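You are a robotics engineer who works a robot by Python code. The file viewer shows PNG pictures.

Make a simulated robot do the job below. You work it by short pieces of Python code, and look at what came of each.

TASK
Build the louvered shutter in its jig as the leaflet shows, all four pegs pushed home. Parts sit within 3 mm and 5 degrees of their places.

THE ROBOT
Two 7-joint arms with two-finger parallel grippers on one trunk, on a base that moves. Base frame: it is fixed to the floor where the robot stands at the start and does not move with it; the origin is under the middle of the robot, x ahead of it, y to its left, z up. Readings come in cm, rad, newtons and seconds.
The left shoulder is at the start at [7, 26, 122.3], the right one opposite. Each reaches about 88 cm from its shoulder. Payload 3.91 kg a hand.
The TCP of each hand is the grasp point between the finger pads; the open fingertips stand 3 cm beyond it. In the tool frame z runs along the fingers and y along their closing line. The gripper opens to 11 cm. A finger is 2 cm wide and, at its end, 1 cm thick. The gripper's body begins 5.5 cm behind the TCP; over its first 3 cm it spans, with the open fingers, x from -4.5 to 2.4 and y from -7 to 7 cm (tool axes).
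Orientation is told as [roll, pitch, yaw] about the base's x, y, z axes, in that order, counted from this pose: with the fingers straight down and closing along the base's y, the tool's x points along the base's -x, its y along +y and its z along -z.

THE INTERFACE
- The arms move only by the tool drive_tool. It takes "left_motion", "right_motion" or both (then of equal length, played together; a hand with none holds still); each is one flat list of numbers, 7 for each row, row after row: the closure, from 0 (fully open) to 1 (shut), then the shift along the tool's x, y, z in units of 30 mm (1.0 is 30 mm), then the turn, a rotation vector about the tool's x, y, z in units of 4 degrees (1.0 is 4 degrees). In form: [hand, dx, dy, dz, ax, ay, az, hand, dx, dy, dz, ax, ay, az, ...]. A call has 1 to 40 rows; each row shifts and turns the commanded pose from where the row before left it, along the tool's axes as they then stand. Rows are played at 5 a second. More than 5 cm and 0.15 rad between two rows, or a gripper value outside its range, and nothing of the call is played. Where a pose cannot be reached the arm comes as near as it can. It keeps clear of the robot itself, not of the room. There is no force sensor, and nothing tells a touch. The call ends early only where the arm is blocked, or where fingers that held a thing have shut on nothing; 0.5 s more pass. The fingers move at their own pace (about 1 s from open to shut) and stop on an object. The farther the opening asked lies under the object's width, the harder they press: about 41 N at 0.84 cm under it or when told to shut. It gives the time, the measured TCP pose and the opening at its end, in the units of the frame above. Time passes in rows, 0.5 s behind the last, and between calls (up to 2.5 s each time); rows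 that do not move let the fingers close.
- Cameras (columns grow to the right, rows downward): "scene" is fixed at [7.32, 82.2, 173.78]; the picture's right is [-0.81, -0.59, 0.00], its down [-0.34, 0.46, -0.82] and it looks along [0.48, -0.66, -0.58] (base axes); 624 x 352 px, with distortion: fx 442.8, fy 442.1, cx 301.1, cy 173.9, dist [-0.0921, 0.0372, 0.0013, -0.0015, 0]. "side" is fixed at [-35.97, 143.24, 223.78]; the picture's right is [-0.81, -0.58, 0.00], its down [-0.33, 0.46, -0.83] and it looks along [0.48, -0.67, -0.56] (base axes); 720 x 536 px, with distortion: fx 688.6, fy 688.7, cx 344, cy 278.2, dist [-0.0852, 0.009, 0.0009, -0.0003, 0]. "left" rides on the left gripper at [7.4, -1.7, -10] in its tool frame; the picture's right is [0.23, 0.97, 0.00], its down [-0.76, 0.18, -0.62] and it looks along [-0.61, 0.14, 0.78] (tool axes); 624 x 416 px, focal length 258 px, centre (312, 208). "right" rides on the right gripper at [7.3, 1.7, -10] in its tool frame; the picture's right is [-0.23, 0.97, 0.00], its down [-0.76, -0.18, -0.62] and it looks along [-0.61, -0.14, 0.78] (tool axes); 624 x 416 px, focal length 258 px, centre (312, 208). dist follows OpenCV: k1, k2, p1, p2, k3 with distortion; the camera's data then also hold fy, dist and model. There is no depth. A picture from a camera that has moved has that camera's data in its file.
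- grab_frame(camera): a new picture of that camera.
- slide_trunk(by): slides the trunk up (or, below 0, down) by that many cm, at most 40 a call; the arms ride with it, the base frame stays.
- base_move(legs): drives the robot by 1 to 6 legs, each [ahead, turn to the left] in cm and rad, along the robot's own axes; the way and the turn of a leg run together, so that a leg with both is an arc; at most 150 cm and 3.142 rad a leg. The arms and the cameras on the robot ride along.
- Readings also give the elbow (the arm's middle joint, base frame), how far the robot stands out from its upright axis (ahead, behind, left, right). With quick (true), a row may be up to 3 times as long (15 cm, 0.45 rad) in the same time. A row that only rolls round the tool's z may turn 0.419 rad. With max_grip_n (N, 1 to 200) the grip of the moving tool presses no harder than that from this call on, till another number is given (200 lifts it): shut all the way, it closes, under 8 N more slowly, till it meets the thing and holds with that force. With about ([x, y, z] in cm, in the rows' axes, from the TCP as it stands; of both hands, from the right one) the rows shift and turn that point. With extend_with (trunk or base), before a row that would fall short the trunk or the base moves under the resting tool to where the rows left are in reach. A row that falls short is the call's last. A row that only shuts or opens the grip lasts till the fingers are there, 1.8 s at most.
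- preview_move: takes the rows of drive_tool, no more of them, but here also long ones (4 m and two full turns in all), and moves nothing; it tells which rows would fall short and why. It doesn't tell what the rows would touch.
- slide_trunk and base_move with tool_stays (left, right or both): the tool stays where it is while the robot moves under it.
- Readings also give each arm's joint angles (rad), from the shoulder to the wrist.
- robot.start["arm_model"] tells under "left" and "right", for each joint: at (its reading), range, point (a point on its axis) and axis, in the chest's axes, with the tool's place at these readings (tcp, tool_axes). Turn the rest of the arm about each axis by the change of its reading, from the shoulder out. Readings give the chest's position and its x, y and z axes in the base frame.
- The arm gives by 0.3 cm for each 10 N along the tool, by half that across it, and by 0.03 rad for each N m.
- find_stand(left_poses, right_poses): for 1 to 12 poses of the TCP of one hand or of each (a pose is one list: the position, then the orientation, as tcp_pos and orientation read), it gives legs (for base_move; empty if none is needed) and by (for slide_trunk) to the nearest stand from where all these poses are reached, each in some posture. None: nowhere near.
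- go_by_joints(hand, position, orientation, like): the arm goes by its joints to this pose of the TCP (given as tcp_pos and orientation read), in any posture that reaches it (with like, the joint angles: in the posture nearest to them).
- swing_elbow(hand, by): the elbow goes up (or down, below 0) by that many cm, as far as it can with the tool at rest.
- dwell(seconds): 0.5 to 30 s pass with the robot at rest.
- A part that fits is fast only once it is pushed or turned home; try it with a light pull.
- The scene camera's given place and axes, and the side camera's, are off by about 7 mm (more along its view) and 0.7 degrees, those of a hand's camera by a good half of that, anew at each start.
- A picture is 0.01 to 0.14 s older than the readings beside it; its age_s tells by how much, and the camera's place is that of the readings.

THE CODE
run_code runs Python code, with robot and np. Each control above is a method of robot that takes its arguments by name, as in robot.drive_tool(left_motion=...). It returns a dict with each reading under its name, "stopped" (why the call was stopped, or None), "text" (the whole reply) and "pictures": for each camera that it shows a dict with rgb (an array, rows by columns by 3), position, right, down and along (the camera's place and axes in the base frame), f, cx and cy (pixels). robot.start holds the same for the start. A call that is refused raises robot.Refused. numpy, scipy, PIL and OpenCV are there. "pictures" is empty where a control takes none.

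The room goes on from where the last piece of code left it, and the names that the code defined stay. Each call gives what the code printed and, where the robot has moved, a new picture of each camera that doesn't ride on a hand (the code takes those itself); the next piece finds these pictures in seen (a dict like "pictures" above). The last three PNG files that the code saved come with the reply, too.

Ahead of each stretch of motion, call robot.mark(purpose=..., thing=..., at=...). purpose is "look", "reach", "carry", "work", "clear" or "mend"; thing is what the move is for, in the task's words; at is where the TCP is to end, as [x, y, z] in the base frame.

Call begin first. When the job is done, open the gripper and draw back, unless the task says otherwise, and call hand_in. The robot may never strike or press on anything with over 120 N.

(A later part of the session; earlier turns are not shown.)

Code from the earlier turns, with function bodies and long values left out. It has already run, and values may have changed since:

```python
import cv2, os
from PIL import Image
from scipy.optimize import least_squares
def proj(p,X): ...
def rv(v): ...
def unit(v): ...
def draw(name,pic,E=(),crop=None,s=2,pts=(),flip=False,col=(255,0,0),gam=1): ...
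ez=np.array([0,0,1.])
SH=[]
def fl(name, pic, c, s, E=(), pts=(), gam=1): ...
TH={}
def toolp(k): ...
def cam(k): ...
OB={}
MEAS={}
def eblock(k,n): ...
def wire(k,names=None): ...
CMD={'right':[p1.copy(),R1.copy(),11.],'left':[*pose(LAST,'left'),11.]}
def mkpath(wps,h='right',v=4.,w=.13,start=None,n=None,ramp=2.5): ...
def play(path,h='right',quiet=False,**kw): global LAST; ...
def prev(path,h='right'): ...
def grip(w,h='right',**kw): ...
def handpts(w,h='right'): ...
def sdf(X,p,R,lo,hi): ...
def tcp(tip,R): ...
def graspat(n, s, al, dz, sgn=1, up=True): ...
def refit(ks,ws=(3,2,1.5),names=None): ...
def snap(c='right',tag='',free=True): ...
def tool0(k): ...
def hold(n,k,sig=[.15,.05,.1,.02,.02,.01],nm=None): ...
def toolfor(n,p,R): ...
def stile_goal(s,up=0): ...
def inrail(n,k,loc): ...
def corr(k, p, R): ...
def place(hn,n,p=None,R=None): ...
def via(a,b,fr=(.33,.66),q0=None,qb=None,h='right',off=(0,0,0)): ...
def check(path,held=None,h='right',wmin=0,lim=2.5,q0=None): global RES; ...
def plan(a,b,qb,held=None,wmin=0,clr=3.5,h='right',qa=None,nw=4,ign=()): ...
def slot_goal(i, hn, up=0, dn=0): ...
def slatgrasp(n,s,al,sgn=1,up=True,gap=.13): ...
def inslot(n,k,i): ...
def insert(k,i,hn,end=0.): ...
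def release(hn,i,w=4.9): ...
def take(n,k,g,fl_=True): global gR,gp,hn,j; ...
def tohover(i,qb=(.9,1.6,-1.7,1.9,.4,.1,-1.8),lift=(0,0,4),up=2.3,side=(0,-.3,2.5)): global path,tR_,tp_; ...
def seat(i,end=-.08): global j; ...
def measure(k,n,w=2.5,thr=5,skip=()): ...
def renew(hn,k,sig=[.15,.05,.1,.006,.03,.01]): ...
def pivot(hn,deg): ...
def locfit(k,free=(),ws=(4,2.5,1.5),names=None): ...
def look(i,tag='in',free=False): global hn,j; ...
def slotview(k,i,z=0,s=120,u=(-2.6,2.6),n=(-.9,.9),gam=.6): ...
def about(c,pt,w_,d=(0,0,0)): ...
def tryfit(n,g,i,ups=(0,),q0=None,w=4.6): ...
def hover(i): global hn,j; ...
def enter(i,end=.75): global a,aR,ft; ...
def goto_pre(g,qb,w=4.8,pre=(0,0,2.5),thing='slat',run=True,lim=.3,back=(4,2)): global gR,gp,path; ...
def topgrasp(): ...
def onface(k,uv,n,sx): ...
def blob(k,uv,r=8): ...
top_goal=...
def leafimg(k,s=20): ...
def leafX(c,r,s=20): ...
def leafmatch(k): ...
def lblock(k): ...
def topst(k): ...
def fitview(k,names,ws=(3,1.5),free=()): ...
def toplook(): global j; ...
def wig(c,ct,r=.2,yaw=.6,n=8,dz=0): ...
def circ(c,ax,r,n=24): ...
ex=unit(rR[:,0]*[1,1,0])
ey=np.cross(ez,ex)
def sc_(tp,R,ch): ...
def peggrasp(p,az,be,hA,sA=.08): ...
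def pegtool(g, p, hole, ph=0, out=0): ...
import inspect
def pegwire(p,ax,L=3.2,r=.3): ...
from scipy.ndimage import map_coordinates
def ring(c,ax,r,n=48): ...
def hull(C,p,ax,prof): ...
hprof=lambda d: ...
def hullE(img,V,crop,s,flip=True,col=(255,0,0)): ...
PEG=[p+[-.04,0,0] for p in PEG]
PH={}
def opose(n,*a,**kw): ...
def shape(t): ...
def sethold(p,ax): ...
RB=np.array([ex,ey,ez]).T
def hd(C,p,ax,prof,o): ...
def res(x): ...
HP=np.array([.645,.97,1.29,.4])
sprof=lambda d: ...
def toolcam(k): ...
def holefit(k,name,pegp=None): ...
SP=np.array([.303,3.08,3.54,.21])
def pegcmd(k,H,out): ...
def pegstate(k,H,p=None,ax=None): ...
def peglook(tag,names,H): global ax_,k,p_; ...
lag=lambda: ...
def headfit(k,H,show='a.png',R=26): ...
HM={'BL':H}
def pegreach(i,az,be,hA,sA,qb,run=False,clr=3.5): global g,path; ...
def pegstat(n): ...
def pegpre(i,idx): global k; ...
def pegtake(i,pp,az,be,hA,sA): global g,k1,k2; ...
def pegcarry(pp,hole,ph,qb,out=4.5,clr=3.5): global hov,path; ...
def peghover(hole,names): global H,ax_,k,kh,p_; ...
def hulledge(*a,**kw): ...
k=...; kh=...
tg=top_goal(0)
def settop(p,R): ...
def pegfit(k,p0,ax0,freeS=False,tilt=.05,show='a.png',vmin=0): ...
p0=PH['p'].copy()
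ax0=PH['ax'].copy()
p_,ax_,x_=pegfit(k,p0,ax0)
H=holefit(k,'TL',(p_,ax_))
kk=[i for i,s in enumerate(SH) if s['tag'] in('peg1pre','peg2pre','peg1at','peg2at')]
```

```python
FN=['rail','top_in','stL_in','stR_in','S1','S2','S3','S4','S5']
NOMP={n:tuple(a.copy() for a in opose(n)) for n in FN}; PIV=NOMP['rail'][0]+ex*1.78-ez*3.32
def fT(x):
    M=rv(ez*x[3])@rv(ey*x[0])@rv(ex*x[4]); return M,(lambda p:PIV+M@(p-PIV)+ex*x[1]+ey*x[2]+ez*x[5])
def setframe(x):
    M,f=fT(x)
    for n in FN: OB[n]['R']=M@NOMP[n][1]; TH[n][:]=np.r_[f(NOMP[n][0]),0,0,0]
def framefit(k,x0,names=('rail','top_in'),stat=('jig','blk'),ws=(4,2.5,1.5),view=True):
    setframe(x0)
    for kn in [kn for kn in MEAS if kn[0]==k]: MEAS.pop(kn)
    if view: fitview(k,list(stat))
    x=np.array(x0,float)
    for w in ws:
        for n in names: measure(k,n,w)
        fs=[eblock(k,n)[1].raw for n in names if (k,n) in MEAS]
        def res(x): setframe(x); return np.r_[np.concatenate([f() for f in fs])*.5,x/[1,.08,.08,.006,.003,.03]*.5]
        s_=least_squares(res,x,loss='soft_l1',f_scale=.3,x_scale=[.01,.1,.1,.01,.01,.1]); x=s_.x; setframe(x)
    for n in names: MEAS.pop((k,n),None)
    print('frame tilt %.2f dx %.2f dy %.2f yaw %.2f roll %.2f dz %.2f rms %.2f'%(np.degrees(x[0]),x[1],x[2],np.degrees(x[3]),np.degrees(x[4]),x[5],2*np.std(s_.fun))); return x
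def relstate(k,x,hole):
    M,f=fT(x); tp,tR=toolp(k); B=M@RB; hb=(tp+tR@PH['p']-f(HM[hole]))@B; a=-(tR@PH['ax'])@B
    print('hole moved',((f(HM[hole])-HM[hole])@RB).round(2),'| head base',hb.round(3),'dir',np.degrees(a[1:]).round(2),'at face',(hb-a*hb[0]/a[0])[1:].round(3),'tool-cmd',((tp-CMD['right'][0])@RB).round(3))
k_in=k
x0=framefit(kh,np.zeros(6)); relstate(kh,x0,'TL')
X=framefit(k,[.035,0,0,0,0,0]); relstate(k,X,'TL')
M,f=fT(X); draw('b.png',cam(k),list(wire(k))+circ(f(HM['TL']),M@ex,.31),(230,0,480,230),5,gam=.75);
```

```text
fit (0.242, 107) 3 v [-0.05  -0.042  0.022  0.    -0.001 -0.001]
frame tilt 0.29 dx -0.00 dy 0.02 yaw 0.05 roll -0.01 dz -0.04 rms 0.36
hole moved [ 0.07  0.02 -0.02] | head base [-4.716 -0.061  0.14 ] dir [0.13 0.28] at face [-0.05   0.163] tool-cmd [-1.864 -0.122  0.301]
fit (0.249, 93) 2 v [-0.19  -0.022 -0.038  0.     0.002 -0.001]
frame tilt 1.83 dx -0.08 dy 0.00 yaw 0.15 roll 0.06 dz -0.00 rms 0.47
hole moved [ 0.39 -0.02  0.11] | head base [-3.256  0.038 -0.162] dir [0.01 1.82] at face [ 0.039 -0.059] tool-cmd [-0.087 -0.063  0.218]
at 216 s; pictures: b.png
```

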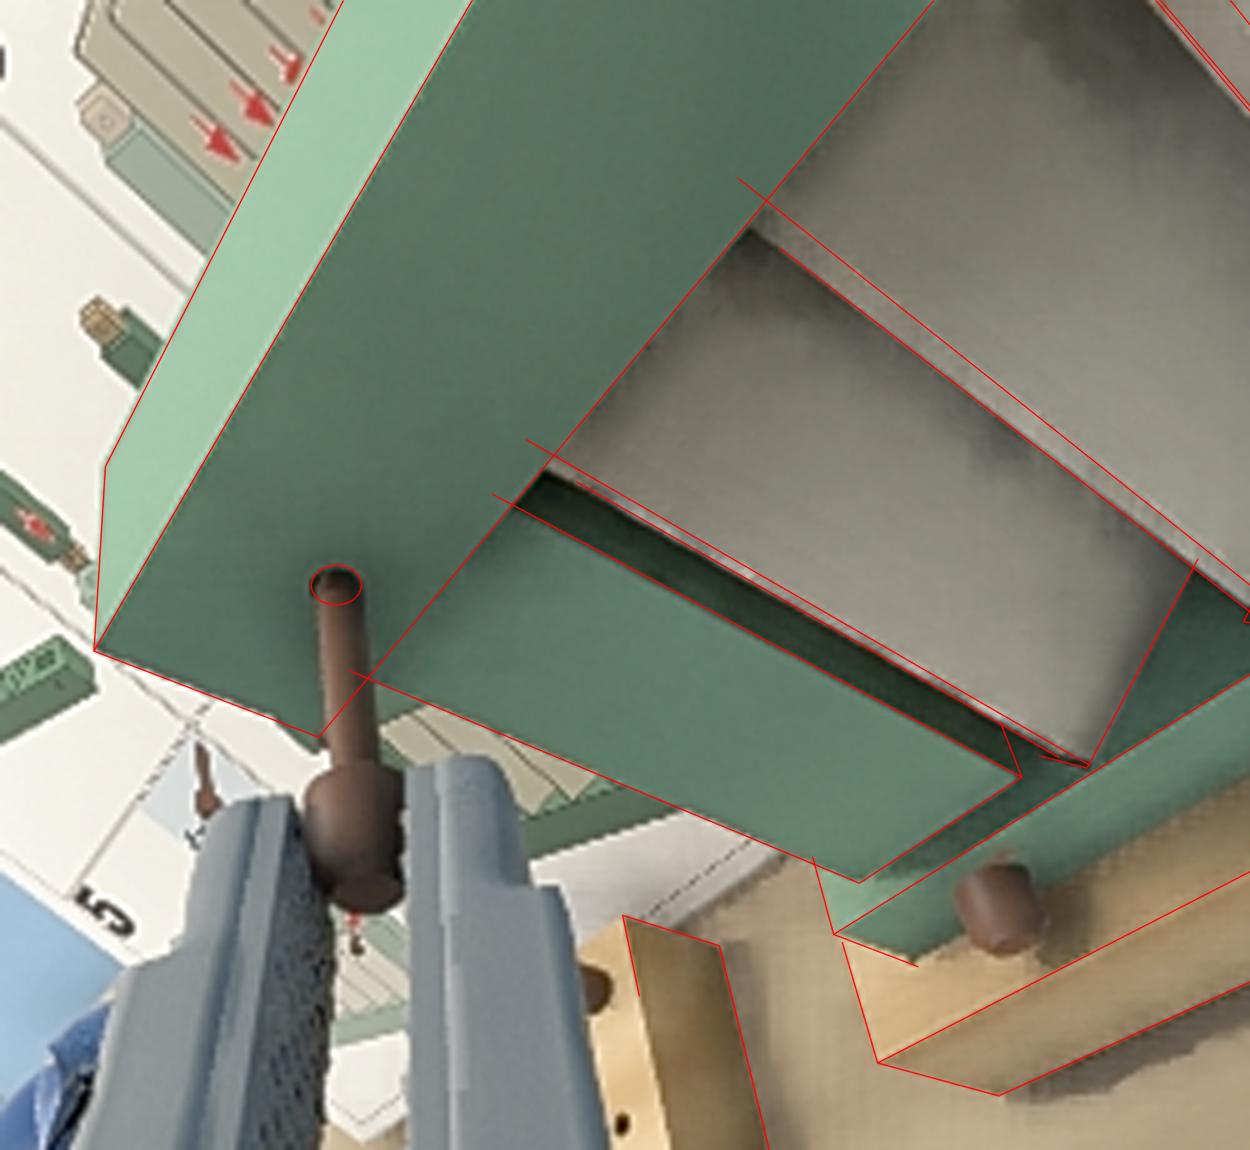

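```python
def pegcmd2(k,hole,th,out,dy=0,dz=0,tw=0):
    M,f=fT([np.radians(th),0,0,0,0,0]); d=M@ex; tp,tR=toolp(k); a=tR@PH['ax']; T=rv(d*np.radians(tw))@rv(np.cross(a,-d))@tR
    return (*corr(k,f(HM[hole])+ey*dy+ez*dz-d*out-T@PH['p'],T),0)
def toplook(hole,x0,stat=('jig','blk'),crop=(230,0,480,230)):
    global k,X
    k=snap('right','pegtop'+hole,free=False); X=framefit(k,x0,stat=stat,ws=(6,4,2.5,1.5)); relstate(k,X,hole); M,f=fT(X)
    draw('b.png',cam(k),list(wire(k))+circ(f(HM[hole]),M@ex,.31),crop,5,gam=.75)
print((pegcmd2(kh,'TL',1.6,3.2,0,.04)[0]-CMD['right'][0])@RB)
play([pegcmd2(kh,'TL',1.6,o,-.01,.04) for o in(3.2,3.0,2.8,2.6)]); toplook('TL',X)
```

```text
[0.011 0.014 0.332]
t 217.2 stopped None [74.18, -12.29, 102.97] [-1.141, 0.683, 2.285] w 1.11 q [0.012, 1.279, -1.248, 2.103, 0.991, -0.354, -1.464] elb [50.73, -40.91, 126.39] chest [21.04, 13.29, 140.35]
   err [-0.06 -0.1   0.1 ] [-0.11 -0.11  0.12]
fit (0.303, 95) 2 v [-0.077 -0.006 -0.013 -0.     0.    -0.   ]
frame tilt 2.39 dx -0.09 dy -0.01 yaw 0.21 roll 0.04 dz 0.00 rms 0.46
hole moved [ 0.52 -0.03  0.14] | head base [-2.759  0.014 -0.005] dir [0.07 0.78] at face [0.017 0.033] tool-cmd [-0.045 -0.114  0.19 ]
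at 217 s; pictures: scene, side, b.png
```

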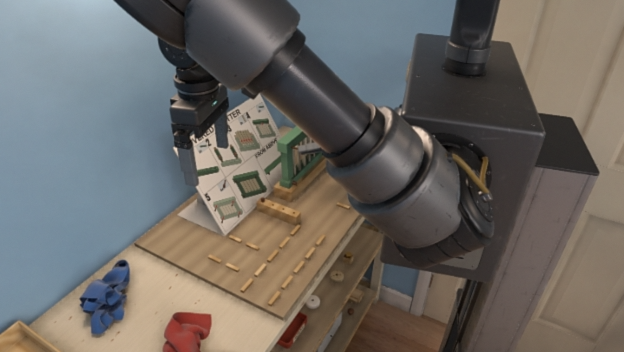

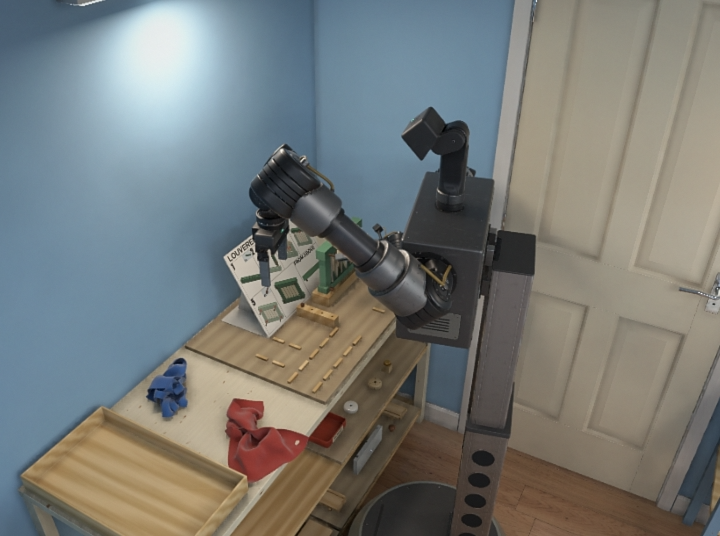

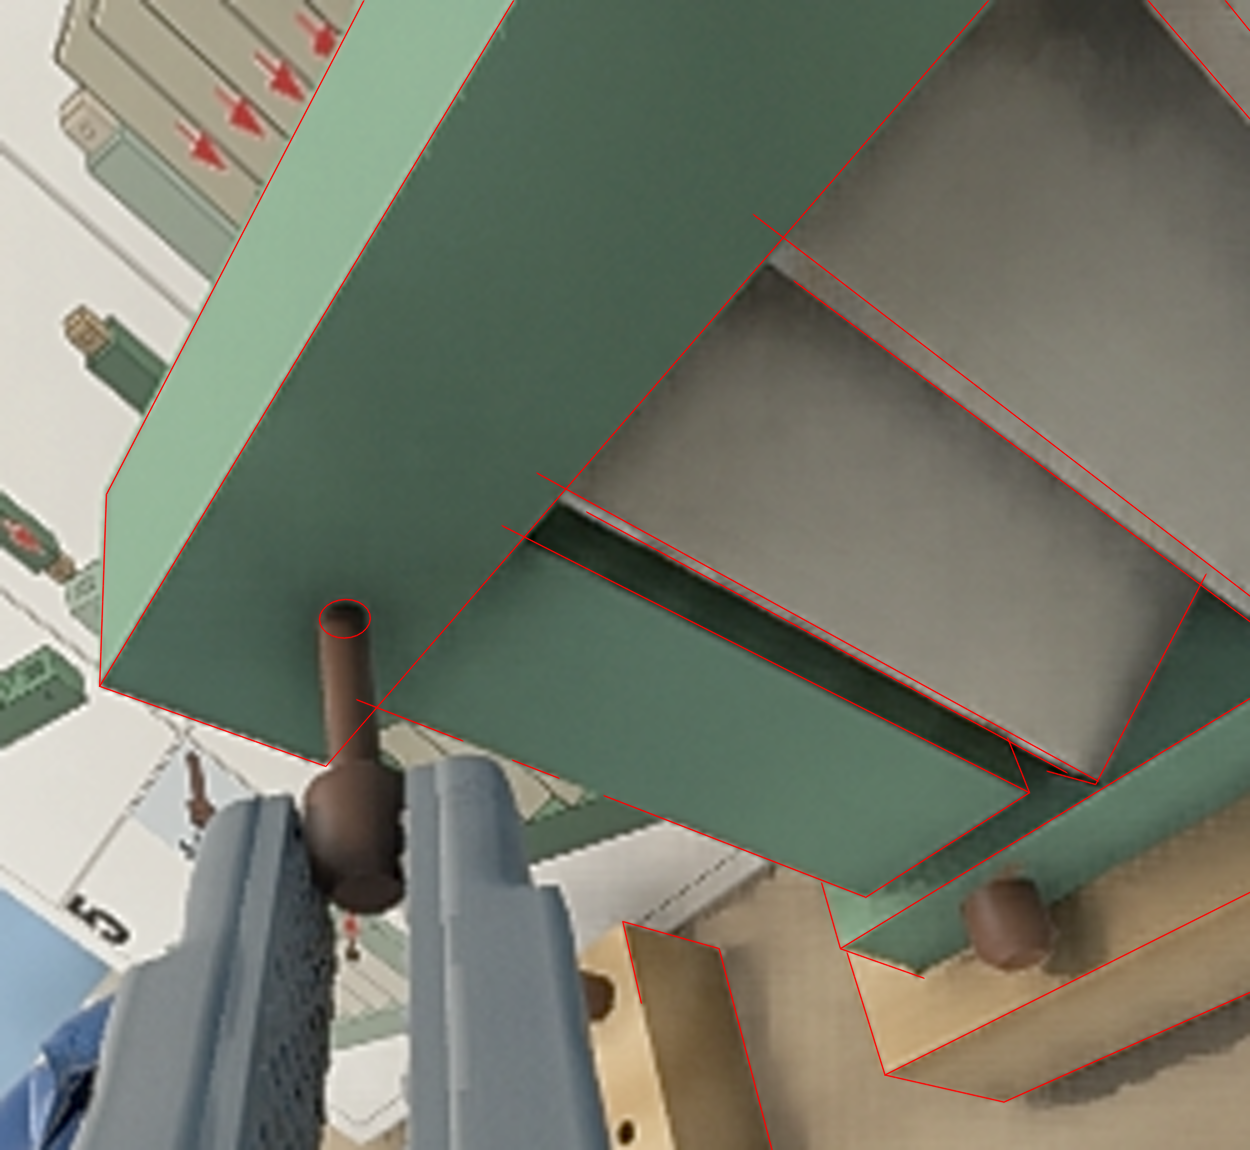

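```python
play([pegcmd2(kh,'TL',2.3,o,0,.01) for o in(2.5,2.3,2.1,1.9)]); toplook('TL',X)
```

```text
t 218.3 stopped None [75.08, -12.23, 102.97] [-1.13, 0.673, 2.291] w 1.11 q [0.037, 1.286, -1.237, 2.093, 0.944, -0.374, -1.426] elb [50.98, -40.98, 126.89] chest [21.03, 13.29, 140.35]
   err [-0.05 -0.15  0.05] [ 0.08 -0.06  0.07]
fit (0.338, 85) 2 v [-0.135  0.063 -0.     0.     0.001  0.001]
frame tilt 1.60 dx -0.08 dy -0.02 yaw 0.25 roll 0.00 dz -0.00 rms 0.48
hole moved [ 0.31 -0.04  0.09] | head base [-1.707  0.04   0.033] dir [ 0.07 -0.71] at face [0.042 0.012] tool-cmd [-0.092 -0.101  0.097]
at 218 s; pictures: scene, side, b.png
```

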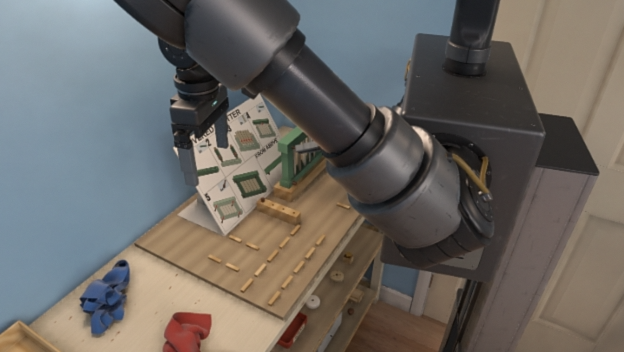

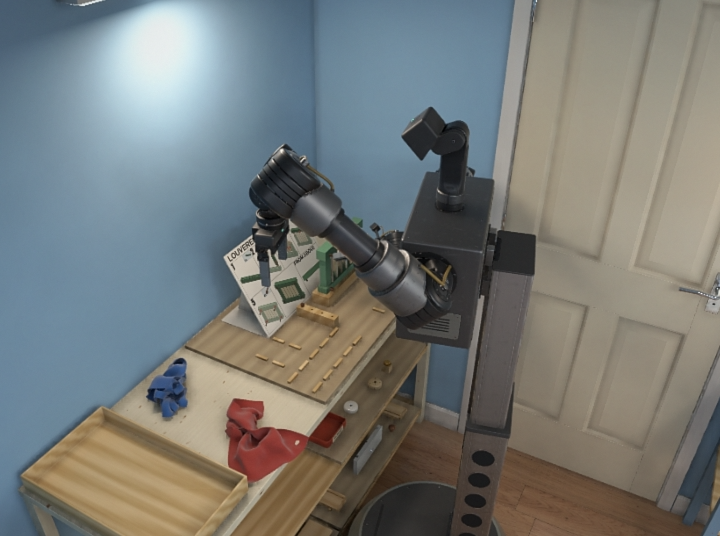

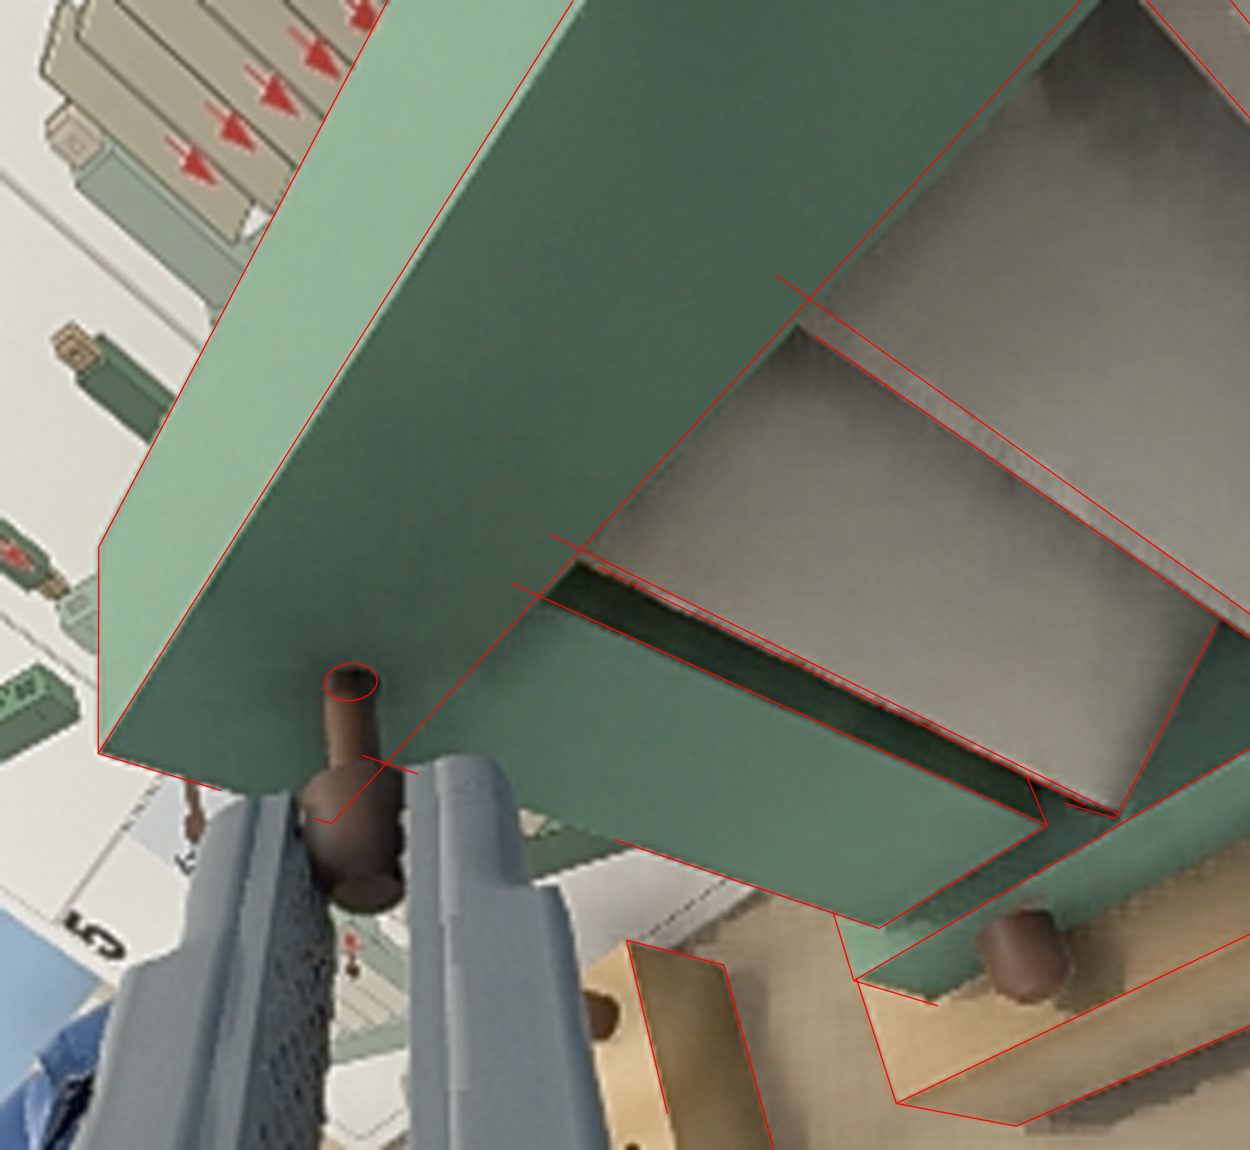

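```python
play([pegcmd2(kh,'TL',2.0,o,-.01,.01) for o in(1.55,1.25,.95,.7)]); toplook('TL',X)
if X[0]<np.radians(2.8):
    play([pegcmd2(kh,'TL',2.0,o,-.01,.01) for o in(.45,.2,0,-.15)]); toplook('TL',X)
```

```text
t 219.6 stopped None [76.33, -12.05, 102.98] [-1.13, 0.673, 2.291] w 1.11 q [0.063, 1.285, -1.225, 2.072, 0.906, -0.382, -1.396] elb [51.26, -40.57, 126.87] chest [21.04, 13.28, 140.35]
   err [ 0.09 -0.08  0.15] [0.04 0.24 0.07]
fit (0.292, 98) 3 v [-0.08   0.01  -0.001 -0.     0.001  0.   ]
frame tilt 2.49 dx -0.05 dy -0.00 yaw 0.23 roll 0.02 dz 0.01 rms 0.50
hole moved [ 0.58 -0.02  0.15] | head base [-0.763  0.035  0.016] dir [0.02 0.21] at face [0.036 0.018] tool-cmd [ 0.008 -0.068  0.207]
t 220.7 stopped None [77.06, -11.95, 102.83] [-1.132, 0.672, 2.291] w 1.11 q [0.08, 1.281, -1.216, 2.051, 0.878, -0.382, -1.374] elb [51.84, -40.56, 126.34] chest [21.0, 13.29, 140.35]
   err [-0.02 -0.08  0.03] [0.14 0.21 0.14]
fit (0.678, 62) 2 v [-0.113 -0.025 -0.004 -0.001  0.001  0.002]
frame tilt 2.01 dx 0.05 dy 0.01 yaw 0.33 roll -0.03 dz 0.01 rms 0.49
hole moved [ 0.53 -0.    0.12] | head base [ 0.082 -0.016 -0.021] dir [ 0.02 -0.23] at face [-0.016 -0.021] tool-cmd [-0.047 -0.105  0.131]
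at 221 s; pictures: scene, side, b.png
```

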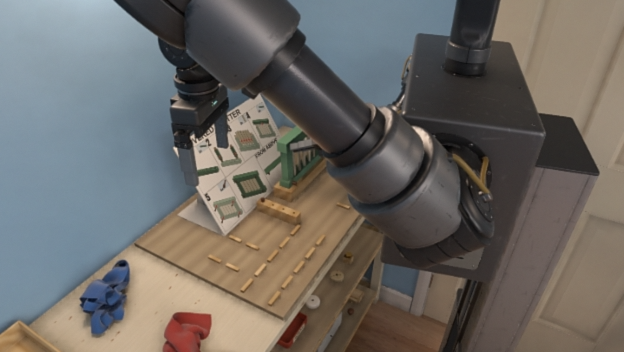

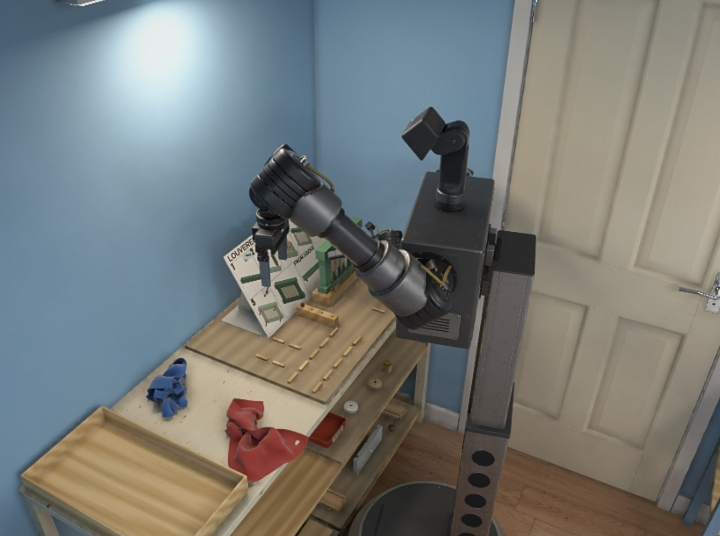

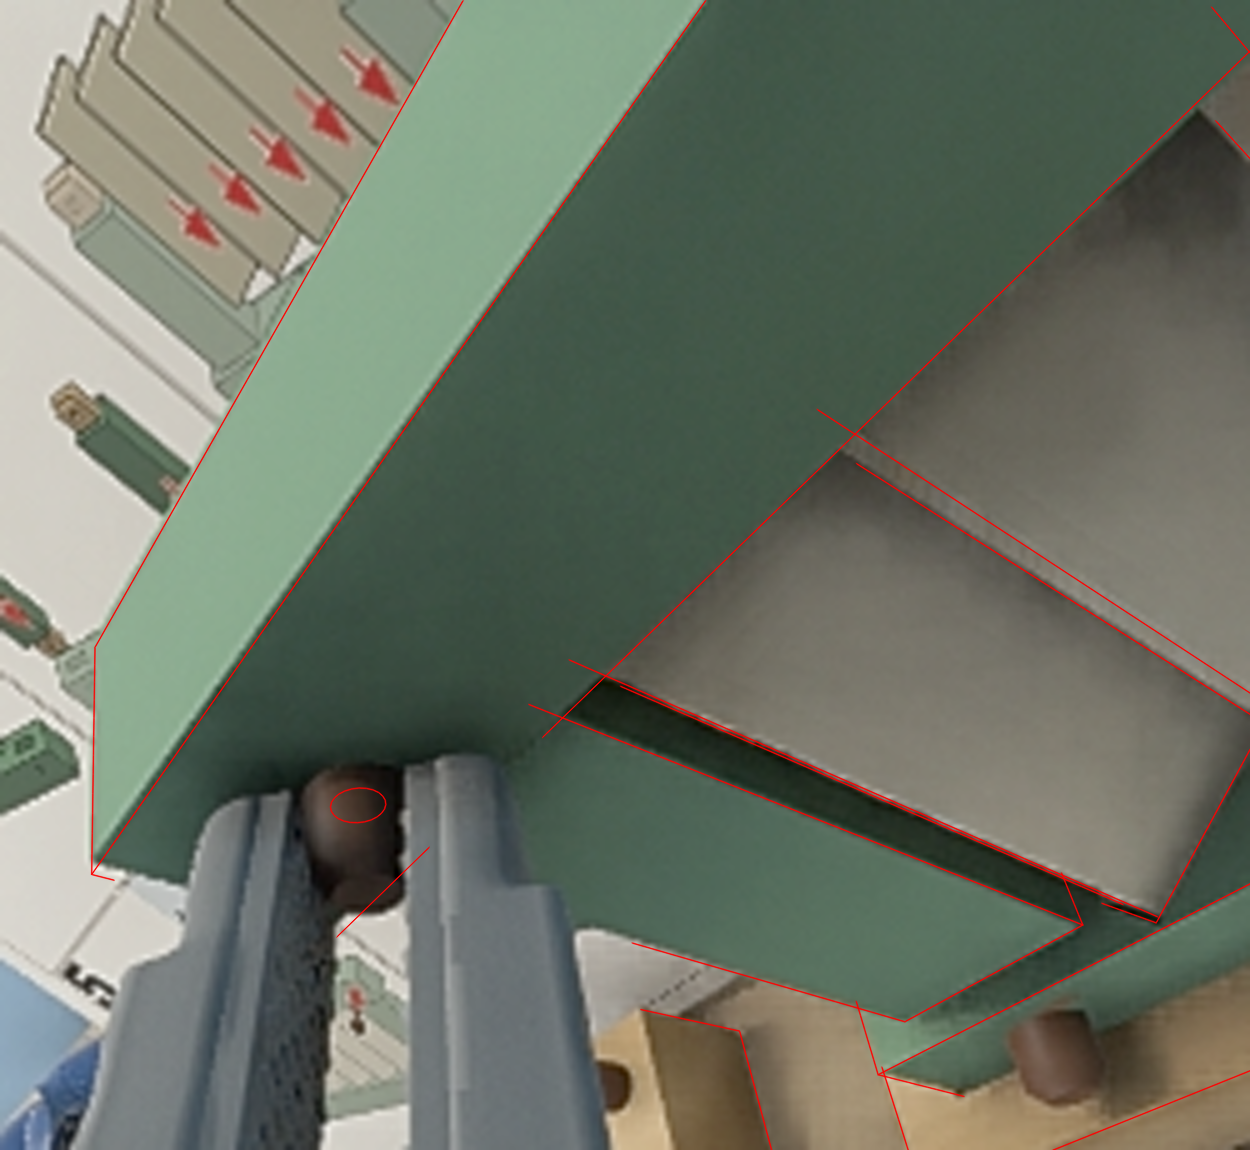

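```python
for th in(2.8,3.3):
    X=framefit(k,[np.radians(th),-.06,0,.004,0,0],ws=(2.5,1.5,1.5)); relstate(k,X,'TL')
M,f=fT(X); draw('b.png',cam(k),list(wire(k))+circ(f(HM['TL']),M@ex,.65),(230,0,500,270),4,gam=.75); draw('a.png',cam(k),circ(f(HM['TL']),M@ex,.65),(240,130,350,200),10,gam=.6);
p_,ax_,x_=pegfit(k,PH['p'],PH['ax'],vmin=170,show=None)
```

```text
fit (0.406, 62) 2 v [-0.156 -0.029 -0.02  -0.     0.001  0.   ]
frame tilt 1.67 dx 0.02 dy 0.01 yaw 0.26 roll -0.02 dz 0.01 rms 0.48
hole moved [ 0.42 -0.    0.1 ] | head base [ 0.153 -0.02  -0.016] dir [ 0.01 -0.55] at face [-0.02  -0.015] tool-cmd [-0.09  -0.105  0.115]
fit (0.409, 62) 2 v [-0.161 -0.029 -0.024 -0.     0.001  0.   ]
frame tilt 1.85 dx -0.00 dy 0.01 yaw 0.29 roll -0.03 dz 0.01 rms 0.47
hole moved [0.45 0.   0.11] | head base [ 0.12  -0.022 -0.023] dir [-0.02 -0.36] at face [-0.022 -0.022] tool-cmd [-0.096 -0.105  0.111]
peg [0.543 0.001 3.286] [-0.425 -0.003 -0.905] tilt [ 0.45 -0.42] [0.303 3.08  3.54  0.21 ] rms 0.24
at 221 s; pictures: b.png, a.png
```

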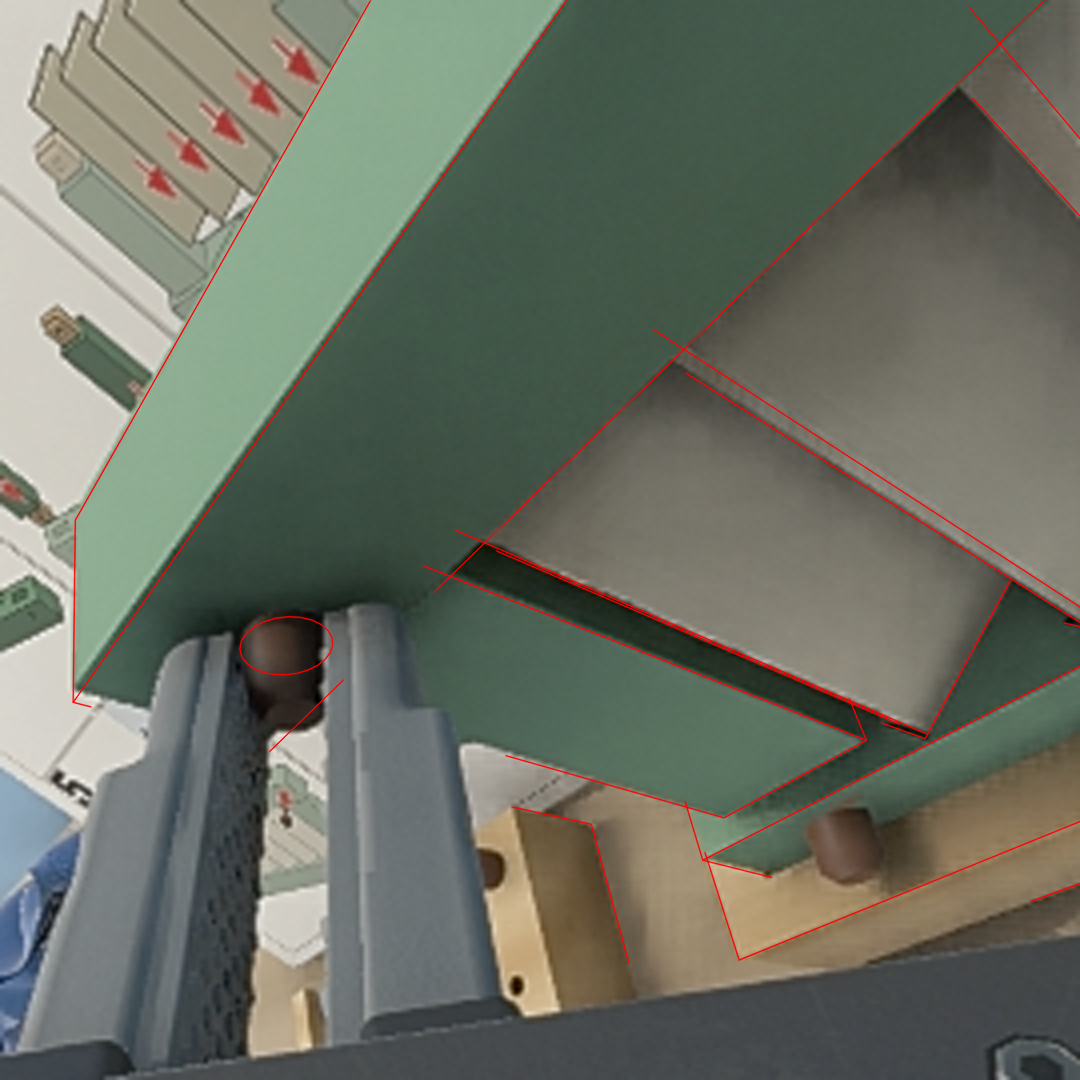

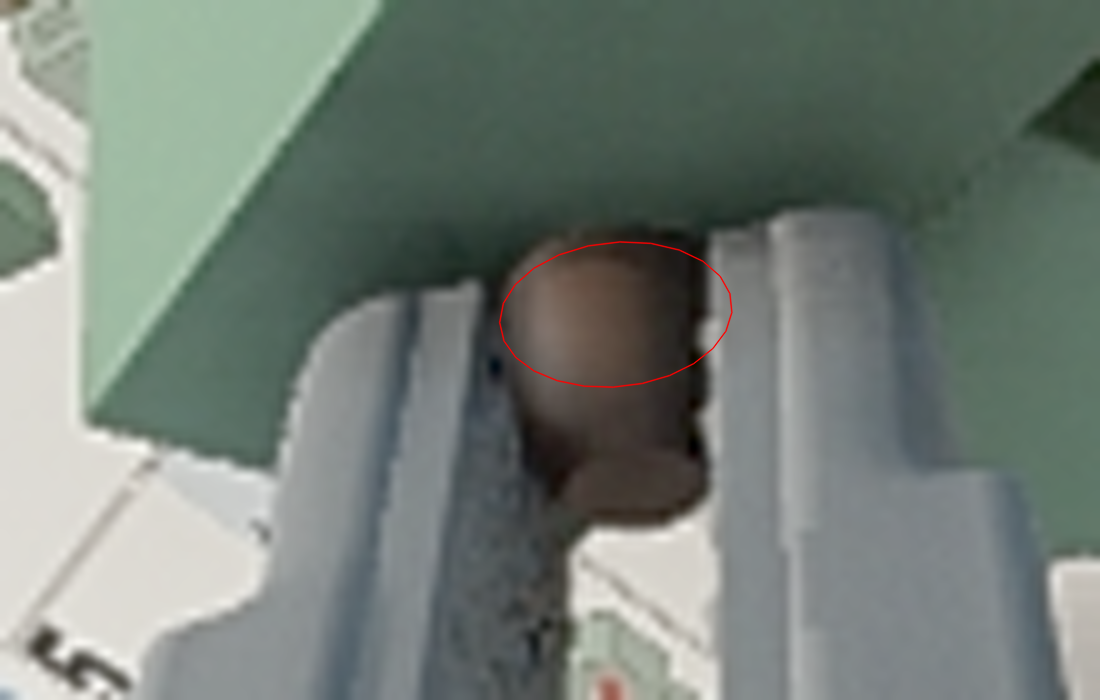

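```python
def segedge(k,A,B,w=4,n=12):
    C=cam(k); img=SH[k]['rgb'].astype(float); out=[]
    for t in np.linspace(0,1,n):
        u,u2=proj(C,[A+(B-A)*t,A+(B-A)*(t+.01)]); d=unit(u2-u); nn=np.array([d[1],-d[0]]); o=np.arange(-w-.5,w+.51,.1); P=u+o[:,None]*nn
        pr_=np.array([map_coordinates(img[:,:,i],[P[:,1],P[:,0]],order=3,prefilter=False,mode='nearest') for i in range(3)]).T
        g_=np.linalg.norm(pr_[10:]-pr_[:-10],axis=1); j=g_.argmax()
        if 0<j<len(g_)-1 and g_[j]>6: out.append(np.r_[t,P[j+5],nn])
    return np.array(out).reshape(-1,5)
T0=NOMP['top_in'][0]; RP=lambda x,y,z:T0+RB@[x,y,z]
def framefit2(k,x0,hole,segs,onpeg=True):
    x=np.array(x0); C=cam(k); tp,tR=toolp(k)
    for w in(4,2,1.5):
        setframe(x); M,f=fT(x)
        for n in('rail','top_in'): measure(k,n,w)
        fs=[eblock(k,n)[1].raw for n in('rail','top_in') if (k,n) in MEAS]; ms=[segedge(k,f(A),f(B),w) for A,B in segs]
        def res(x):
            setframe(x); M,f=fT(x); r=[g_()*.5 for g_ in fs]
            for (A,B),m in zip(segs,ms):
                if len(m): r.append(((proj(C,[f(A+(B-A)*t) for t in m[:,0]])-m[:,1:3])*m[:,3:]).sum(1))
            if onpeg: r.append(((tp+tR@PH['p']-f(HM[hole]))@(M@RB))[1:]/.05)
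            return np.r_[np.concatenate(r),x/[1,.08,.08,.006,.003,.03]*.5]
        x=least_squares(res,x,loss='soft_l1',f_scale=.3,x_scale=[.01,.1,.1,.01,.01,.1]).x
    setframe(x)
    for n in('rail','top_in'): MEAS.pop((k,n),None)
    print(np.degrees(x[0]).round(2),x[1:].round(3)); relstate(k,x,hole); return x
SL=[(RP(-1.78,12.95,3.1),RP(-1.78,12.95,2.4)),(RP(-1.6,12.95,3.32),RP(1.4,12.95,3.32))]
framefit2(kh,np.zeros(6),'TL',SL,False)
X=framefit2(k,X,'TL',SL)
M,f=fT(X); draw('b.png',cam(k),list(wire(k))+circ(f(HM['TL']),M@ex,.65),(230,0,500,270),4,gam=.75);
```

```text
0.27 [-0.008  0.018  0.001  0.001 -0.028]
hole moved [ 0.05  0.01 -0.01] | head base [-4.703 -0.049  0.122] dir [0.13 0.26] at face [-0.039  0.144] tool-cmd [-5.338 -0.127  0.05 ]
2.72 [-0.053  0.003  0.006 -0.    -0.011]
hole moved [ 0.62 -0.01  0.14] | head base [-0.053 -0.007 -0.061] dir [-0.09  0.52] at face [-0.007 -0.061] tool-cmd [-0.096 -0.105  0.111]
at 221 s; pictures: b.png
```

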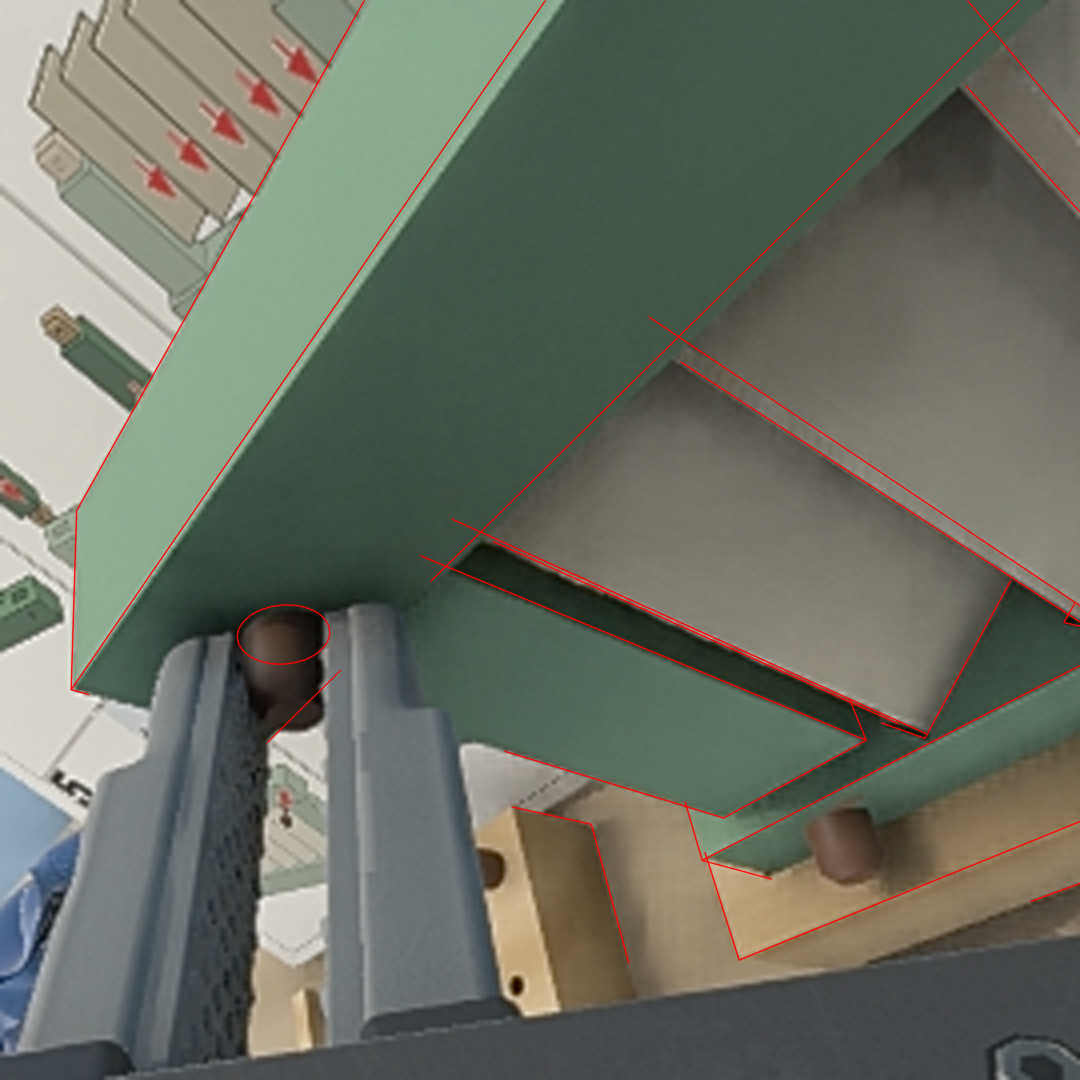

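```python
play([pegcmd2(kh,'TL',th,o,0,0) for th,o in((1.5,-.13),(.9,-.1),(.4,-.08),(.2,-.07))]); k=snap('right','peg2up',free=False)
X=framefit(k,[.006,0,0,0,0,0]); X=framefit2(k,X,'TL',SL)
M,f=fT(X); draw('b.png',cam(k),list(wire(k))+circ(f(HM['TL']),M@ex,.65),(230,0,500,270),4,gam=.75);
```

```text
t 221.7 stopped None [76.6, -12.0, 102.8] [-1.162, 0.693, 2.272] w 1.11 q [0.054, 1.262, -1.22, 2.044, 0.932, -0.353, -1.419] elb [51.16, -40.35, 126.24] chest [21.04, 13.28, 140.35]
   err [ 0.11 -0.07  0.21] [-0.11  0.2   0.14]
fit (0.241, 59) 2 v [-0.096 -0.007  0.011  0.     0.001 -0.   ]
frame tilt 0.51 dx 0.03 dy 0.00 yaw 0.28 roll -0.01 dz 0.02 rms 0.47
0.87 [0.001 0.009 0.006 0.001 0.017]
hole moved [ 0.18 -0.02  0.07] | head base [-0.033 -0.002 -0.004] dir [-0.07  0.46] at face [-0.002 -0.003] tool-cmd [ 0.051 -0.111  0.213]
at 222 s; pictures: scene, side, b.png
```

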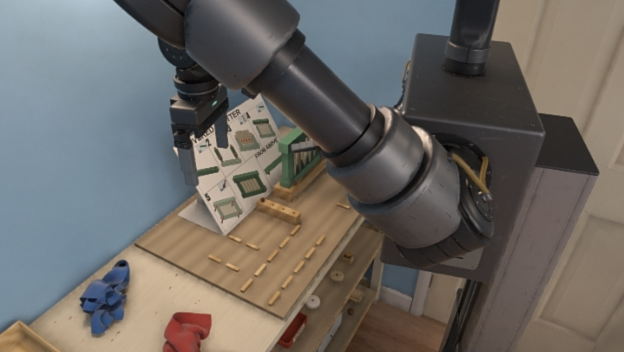

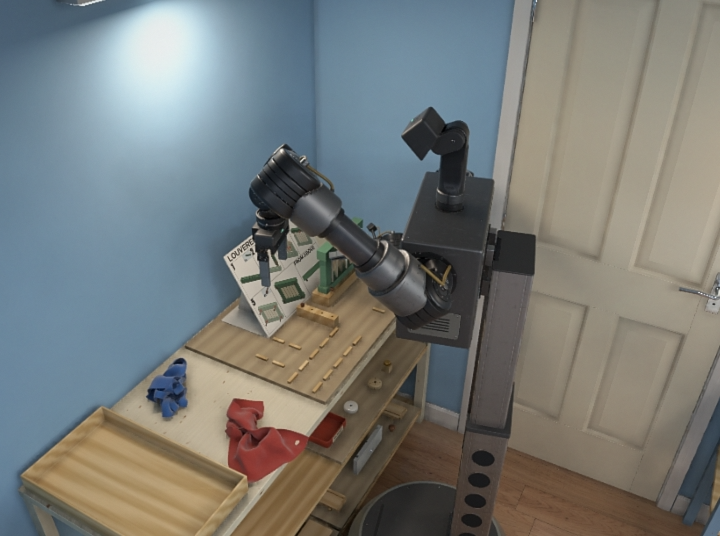

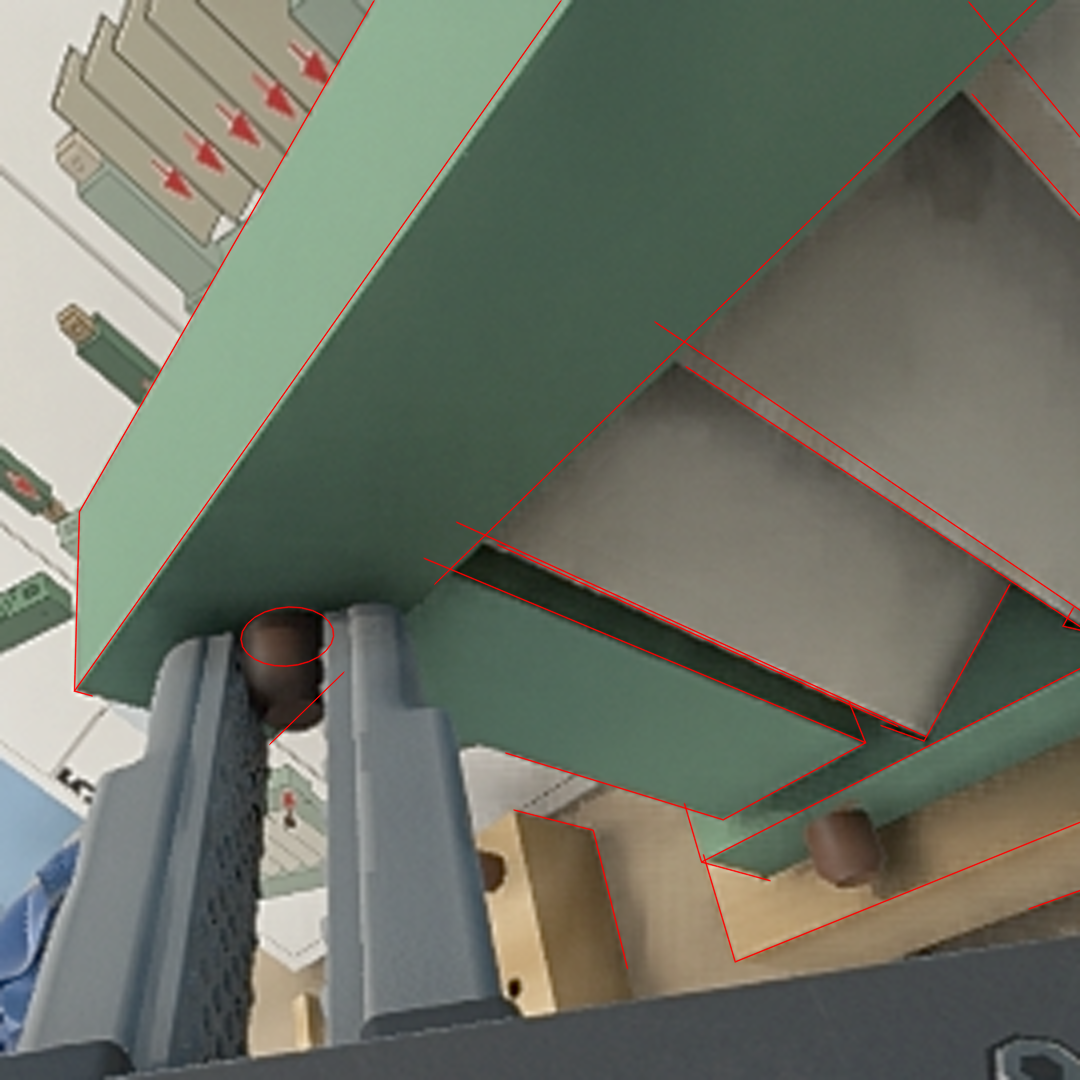

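```python
robot.mark(purpose='clear',thing='peg',at=(CMD['right'][0]-ex*4).tolist()); grip(2.6)
k=snap('right','peg2rel'); X=framefit(k,[.004,0,0,0,0,0]); X=framefit2(k,X,'TL',[(RP(-1.78,12.95,3.2),RP(-1.78,12.95,2.85)),SL[1]],False)
M,f=fT(X); headfit(k,f(HM['TL'])); headfit(k,f(HM['BL']),None)
draw('b.png',cam(k),list(wire(k)),(230,0,500,270),4,gam=.75)
setframe(np.zeros(6)); pegstat('TL')
g=peggrasp(PEG[3],-160,25,.5,.06); c0=tuple(CMD['right'])
W=plan((c0[0]-ex*5,c0[1],2.6),(g[0]+ez*6-ex*1.5,g[1],2.6),[.66,.84,-1.1,1.67,-.83,-.79,1.88],nw=4,clr=3.5)
for w_ in W: print(w_[0].round(1),w_[1][:,2].round(2))
path=mkpath([(c0[0]-ex*2,c0[1],2.6)]+W+[(g[0]+ez*2.2,g[1],2.6)],w=.125,v=3.,ramp=3.5); d=check(path[2:],lim=3.5); prev(path+[(*g,2.6)])
```

```text
t 222.5 stopped None [76.6, -12.02, 102.78] [-1.162, 0.693, 2.272] w 2.63 q [0.054, 1.262, -1.22, 2.044, 0.932, -0.351, -1.417] elb [51.16, -40.35, 126.24] chest [21.03, 13.29, 140.35]
   err [ 0.11 -0.09  0.19] [-0.11  0.2   0.14]
fit (0.306, 46) 4 v [-0.072 -0.037  0.015  0.001  0.    -0.   ]
frame tilt 0.37 dx 0.03 dy 0.03 yaw 0.12 roll -0.17 dz -0.01 rms 0.47
0.34 [ 0.032  0.032  0.003 -0.002 -0.01 ]
hole moved [ 0.09  0.05 -0.01] | head base [ 0.001 -0.051 -0.028] dir [ 0.05 -0.  ] at face [-0.051 -0.028] tool-cmd [-0.003 -0.096  0.104]
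head out by [0.128] rms 0.69
head out by [0.038] rms 0.33
[ 71.5 -12.5 102.6] [ 0.87  0.4  -0.3 ]
[72.8 -7.4 97.7] [ 0.75  0.43 -0.5 ]
[74.2 -2.6 95.4] [ 0.63  0.42 -0.66]
[75.8  0.4 94.5] [ 0.54  0.36 -0.76]
[77.7  1.5 94.6] [ 0.48  0.26 -0.84]
[80.   0.4 96.3] [ 0.4   0.14 -0.91]
24 rows; ik err 0.000 margin 0.39 [ 0.61  0.83 -0.96  1.72 -0.97 -0.82  1.91] fing-hTL 2.98@0 body-top_in 2.18@23 fing-peg3 1.05@23 body-stL_in 3.10@23 fing-blk 2.26@23
preview: every row is in reach
at 223 s; pictures: scene, side, a.png, b.png
```

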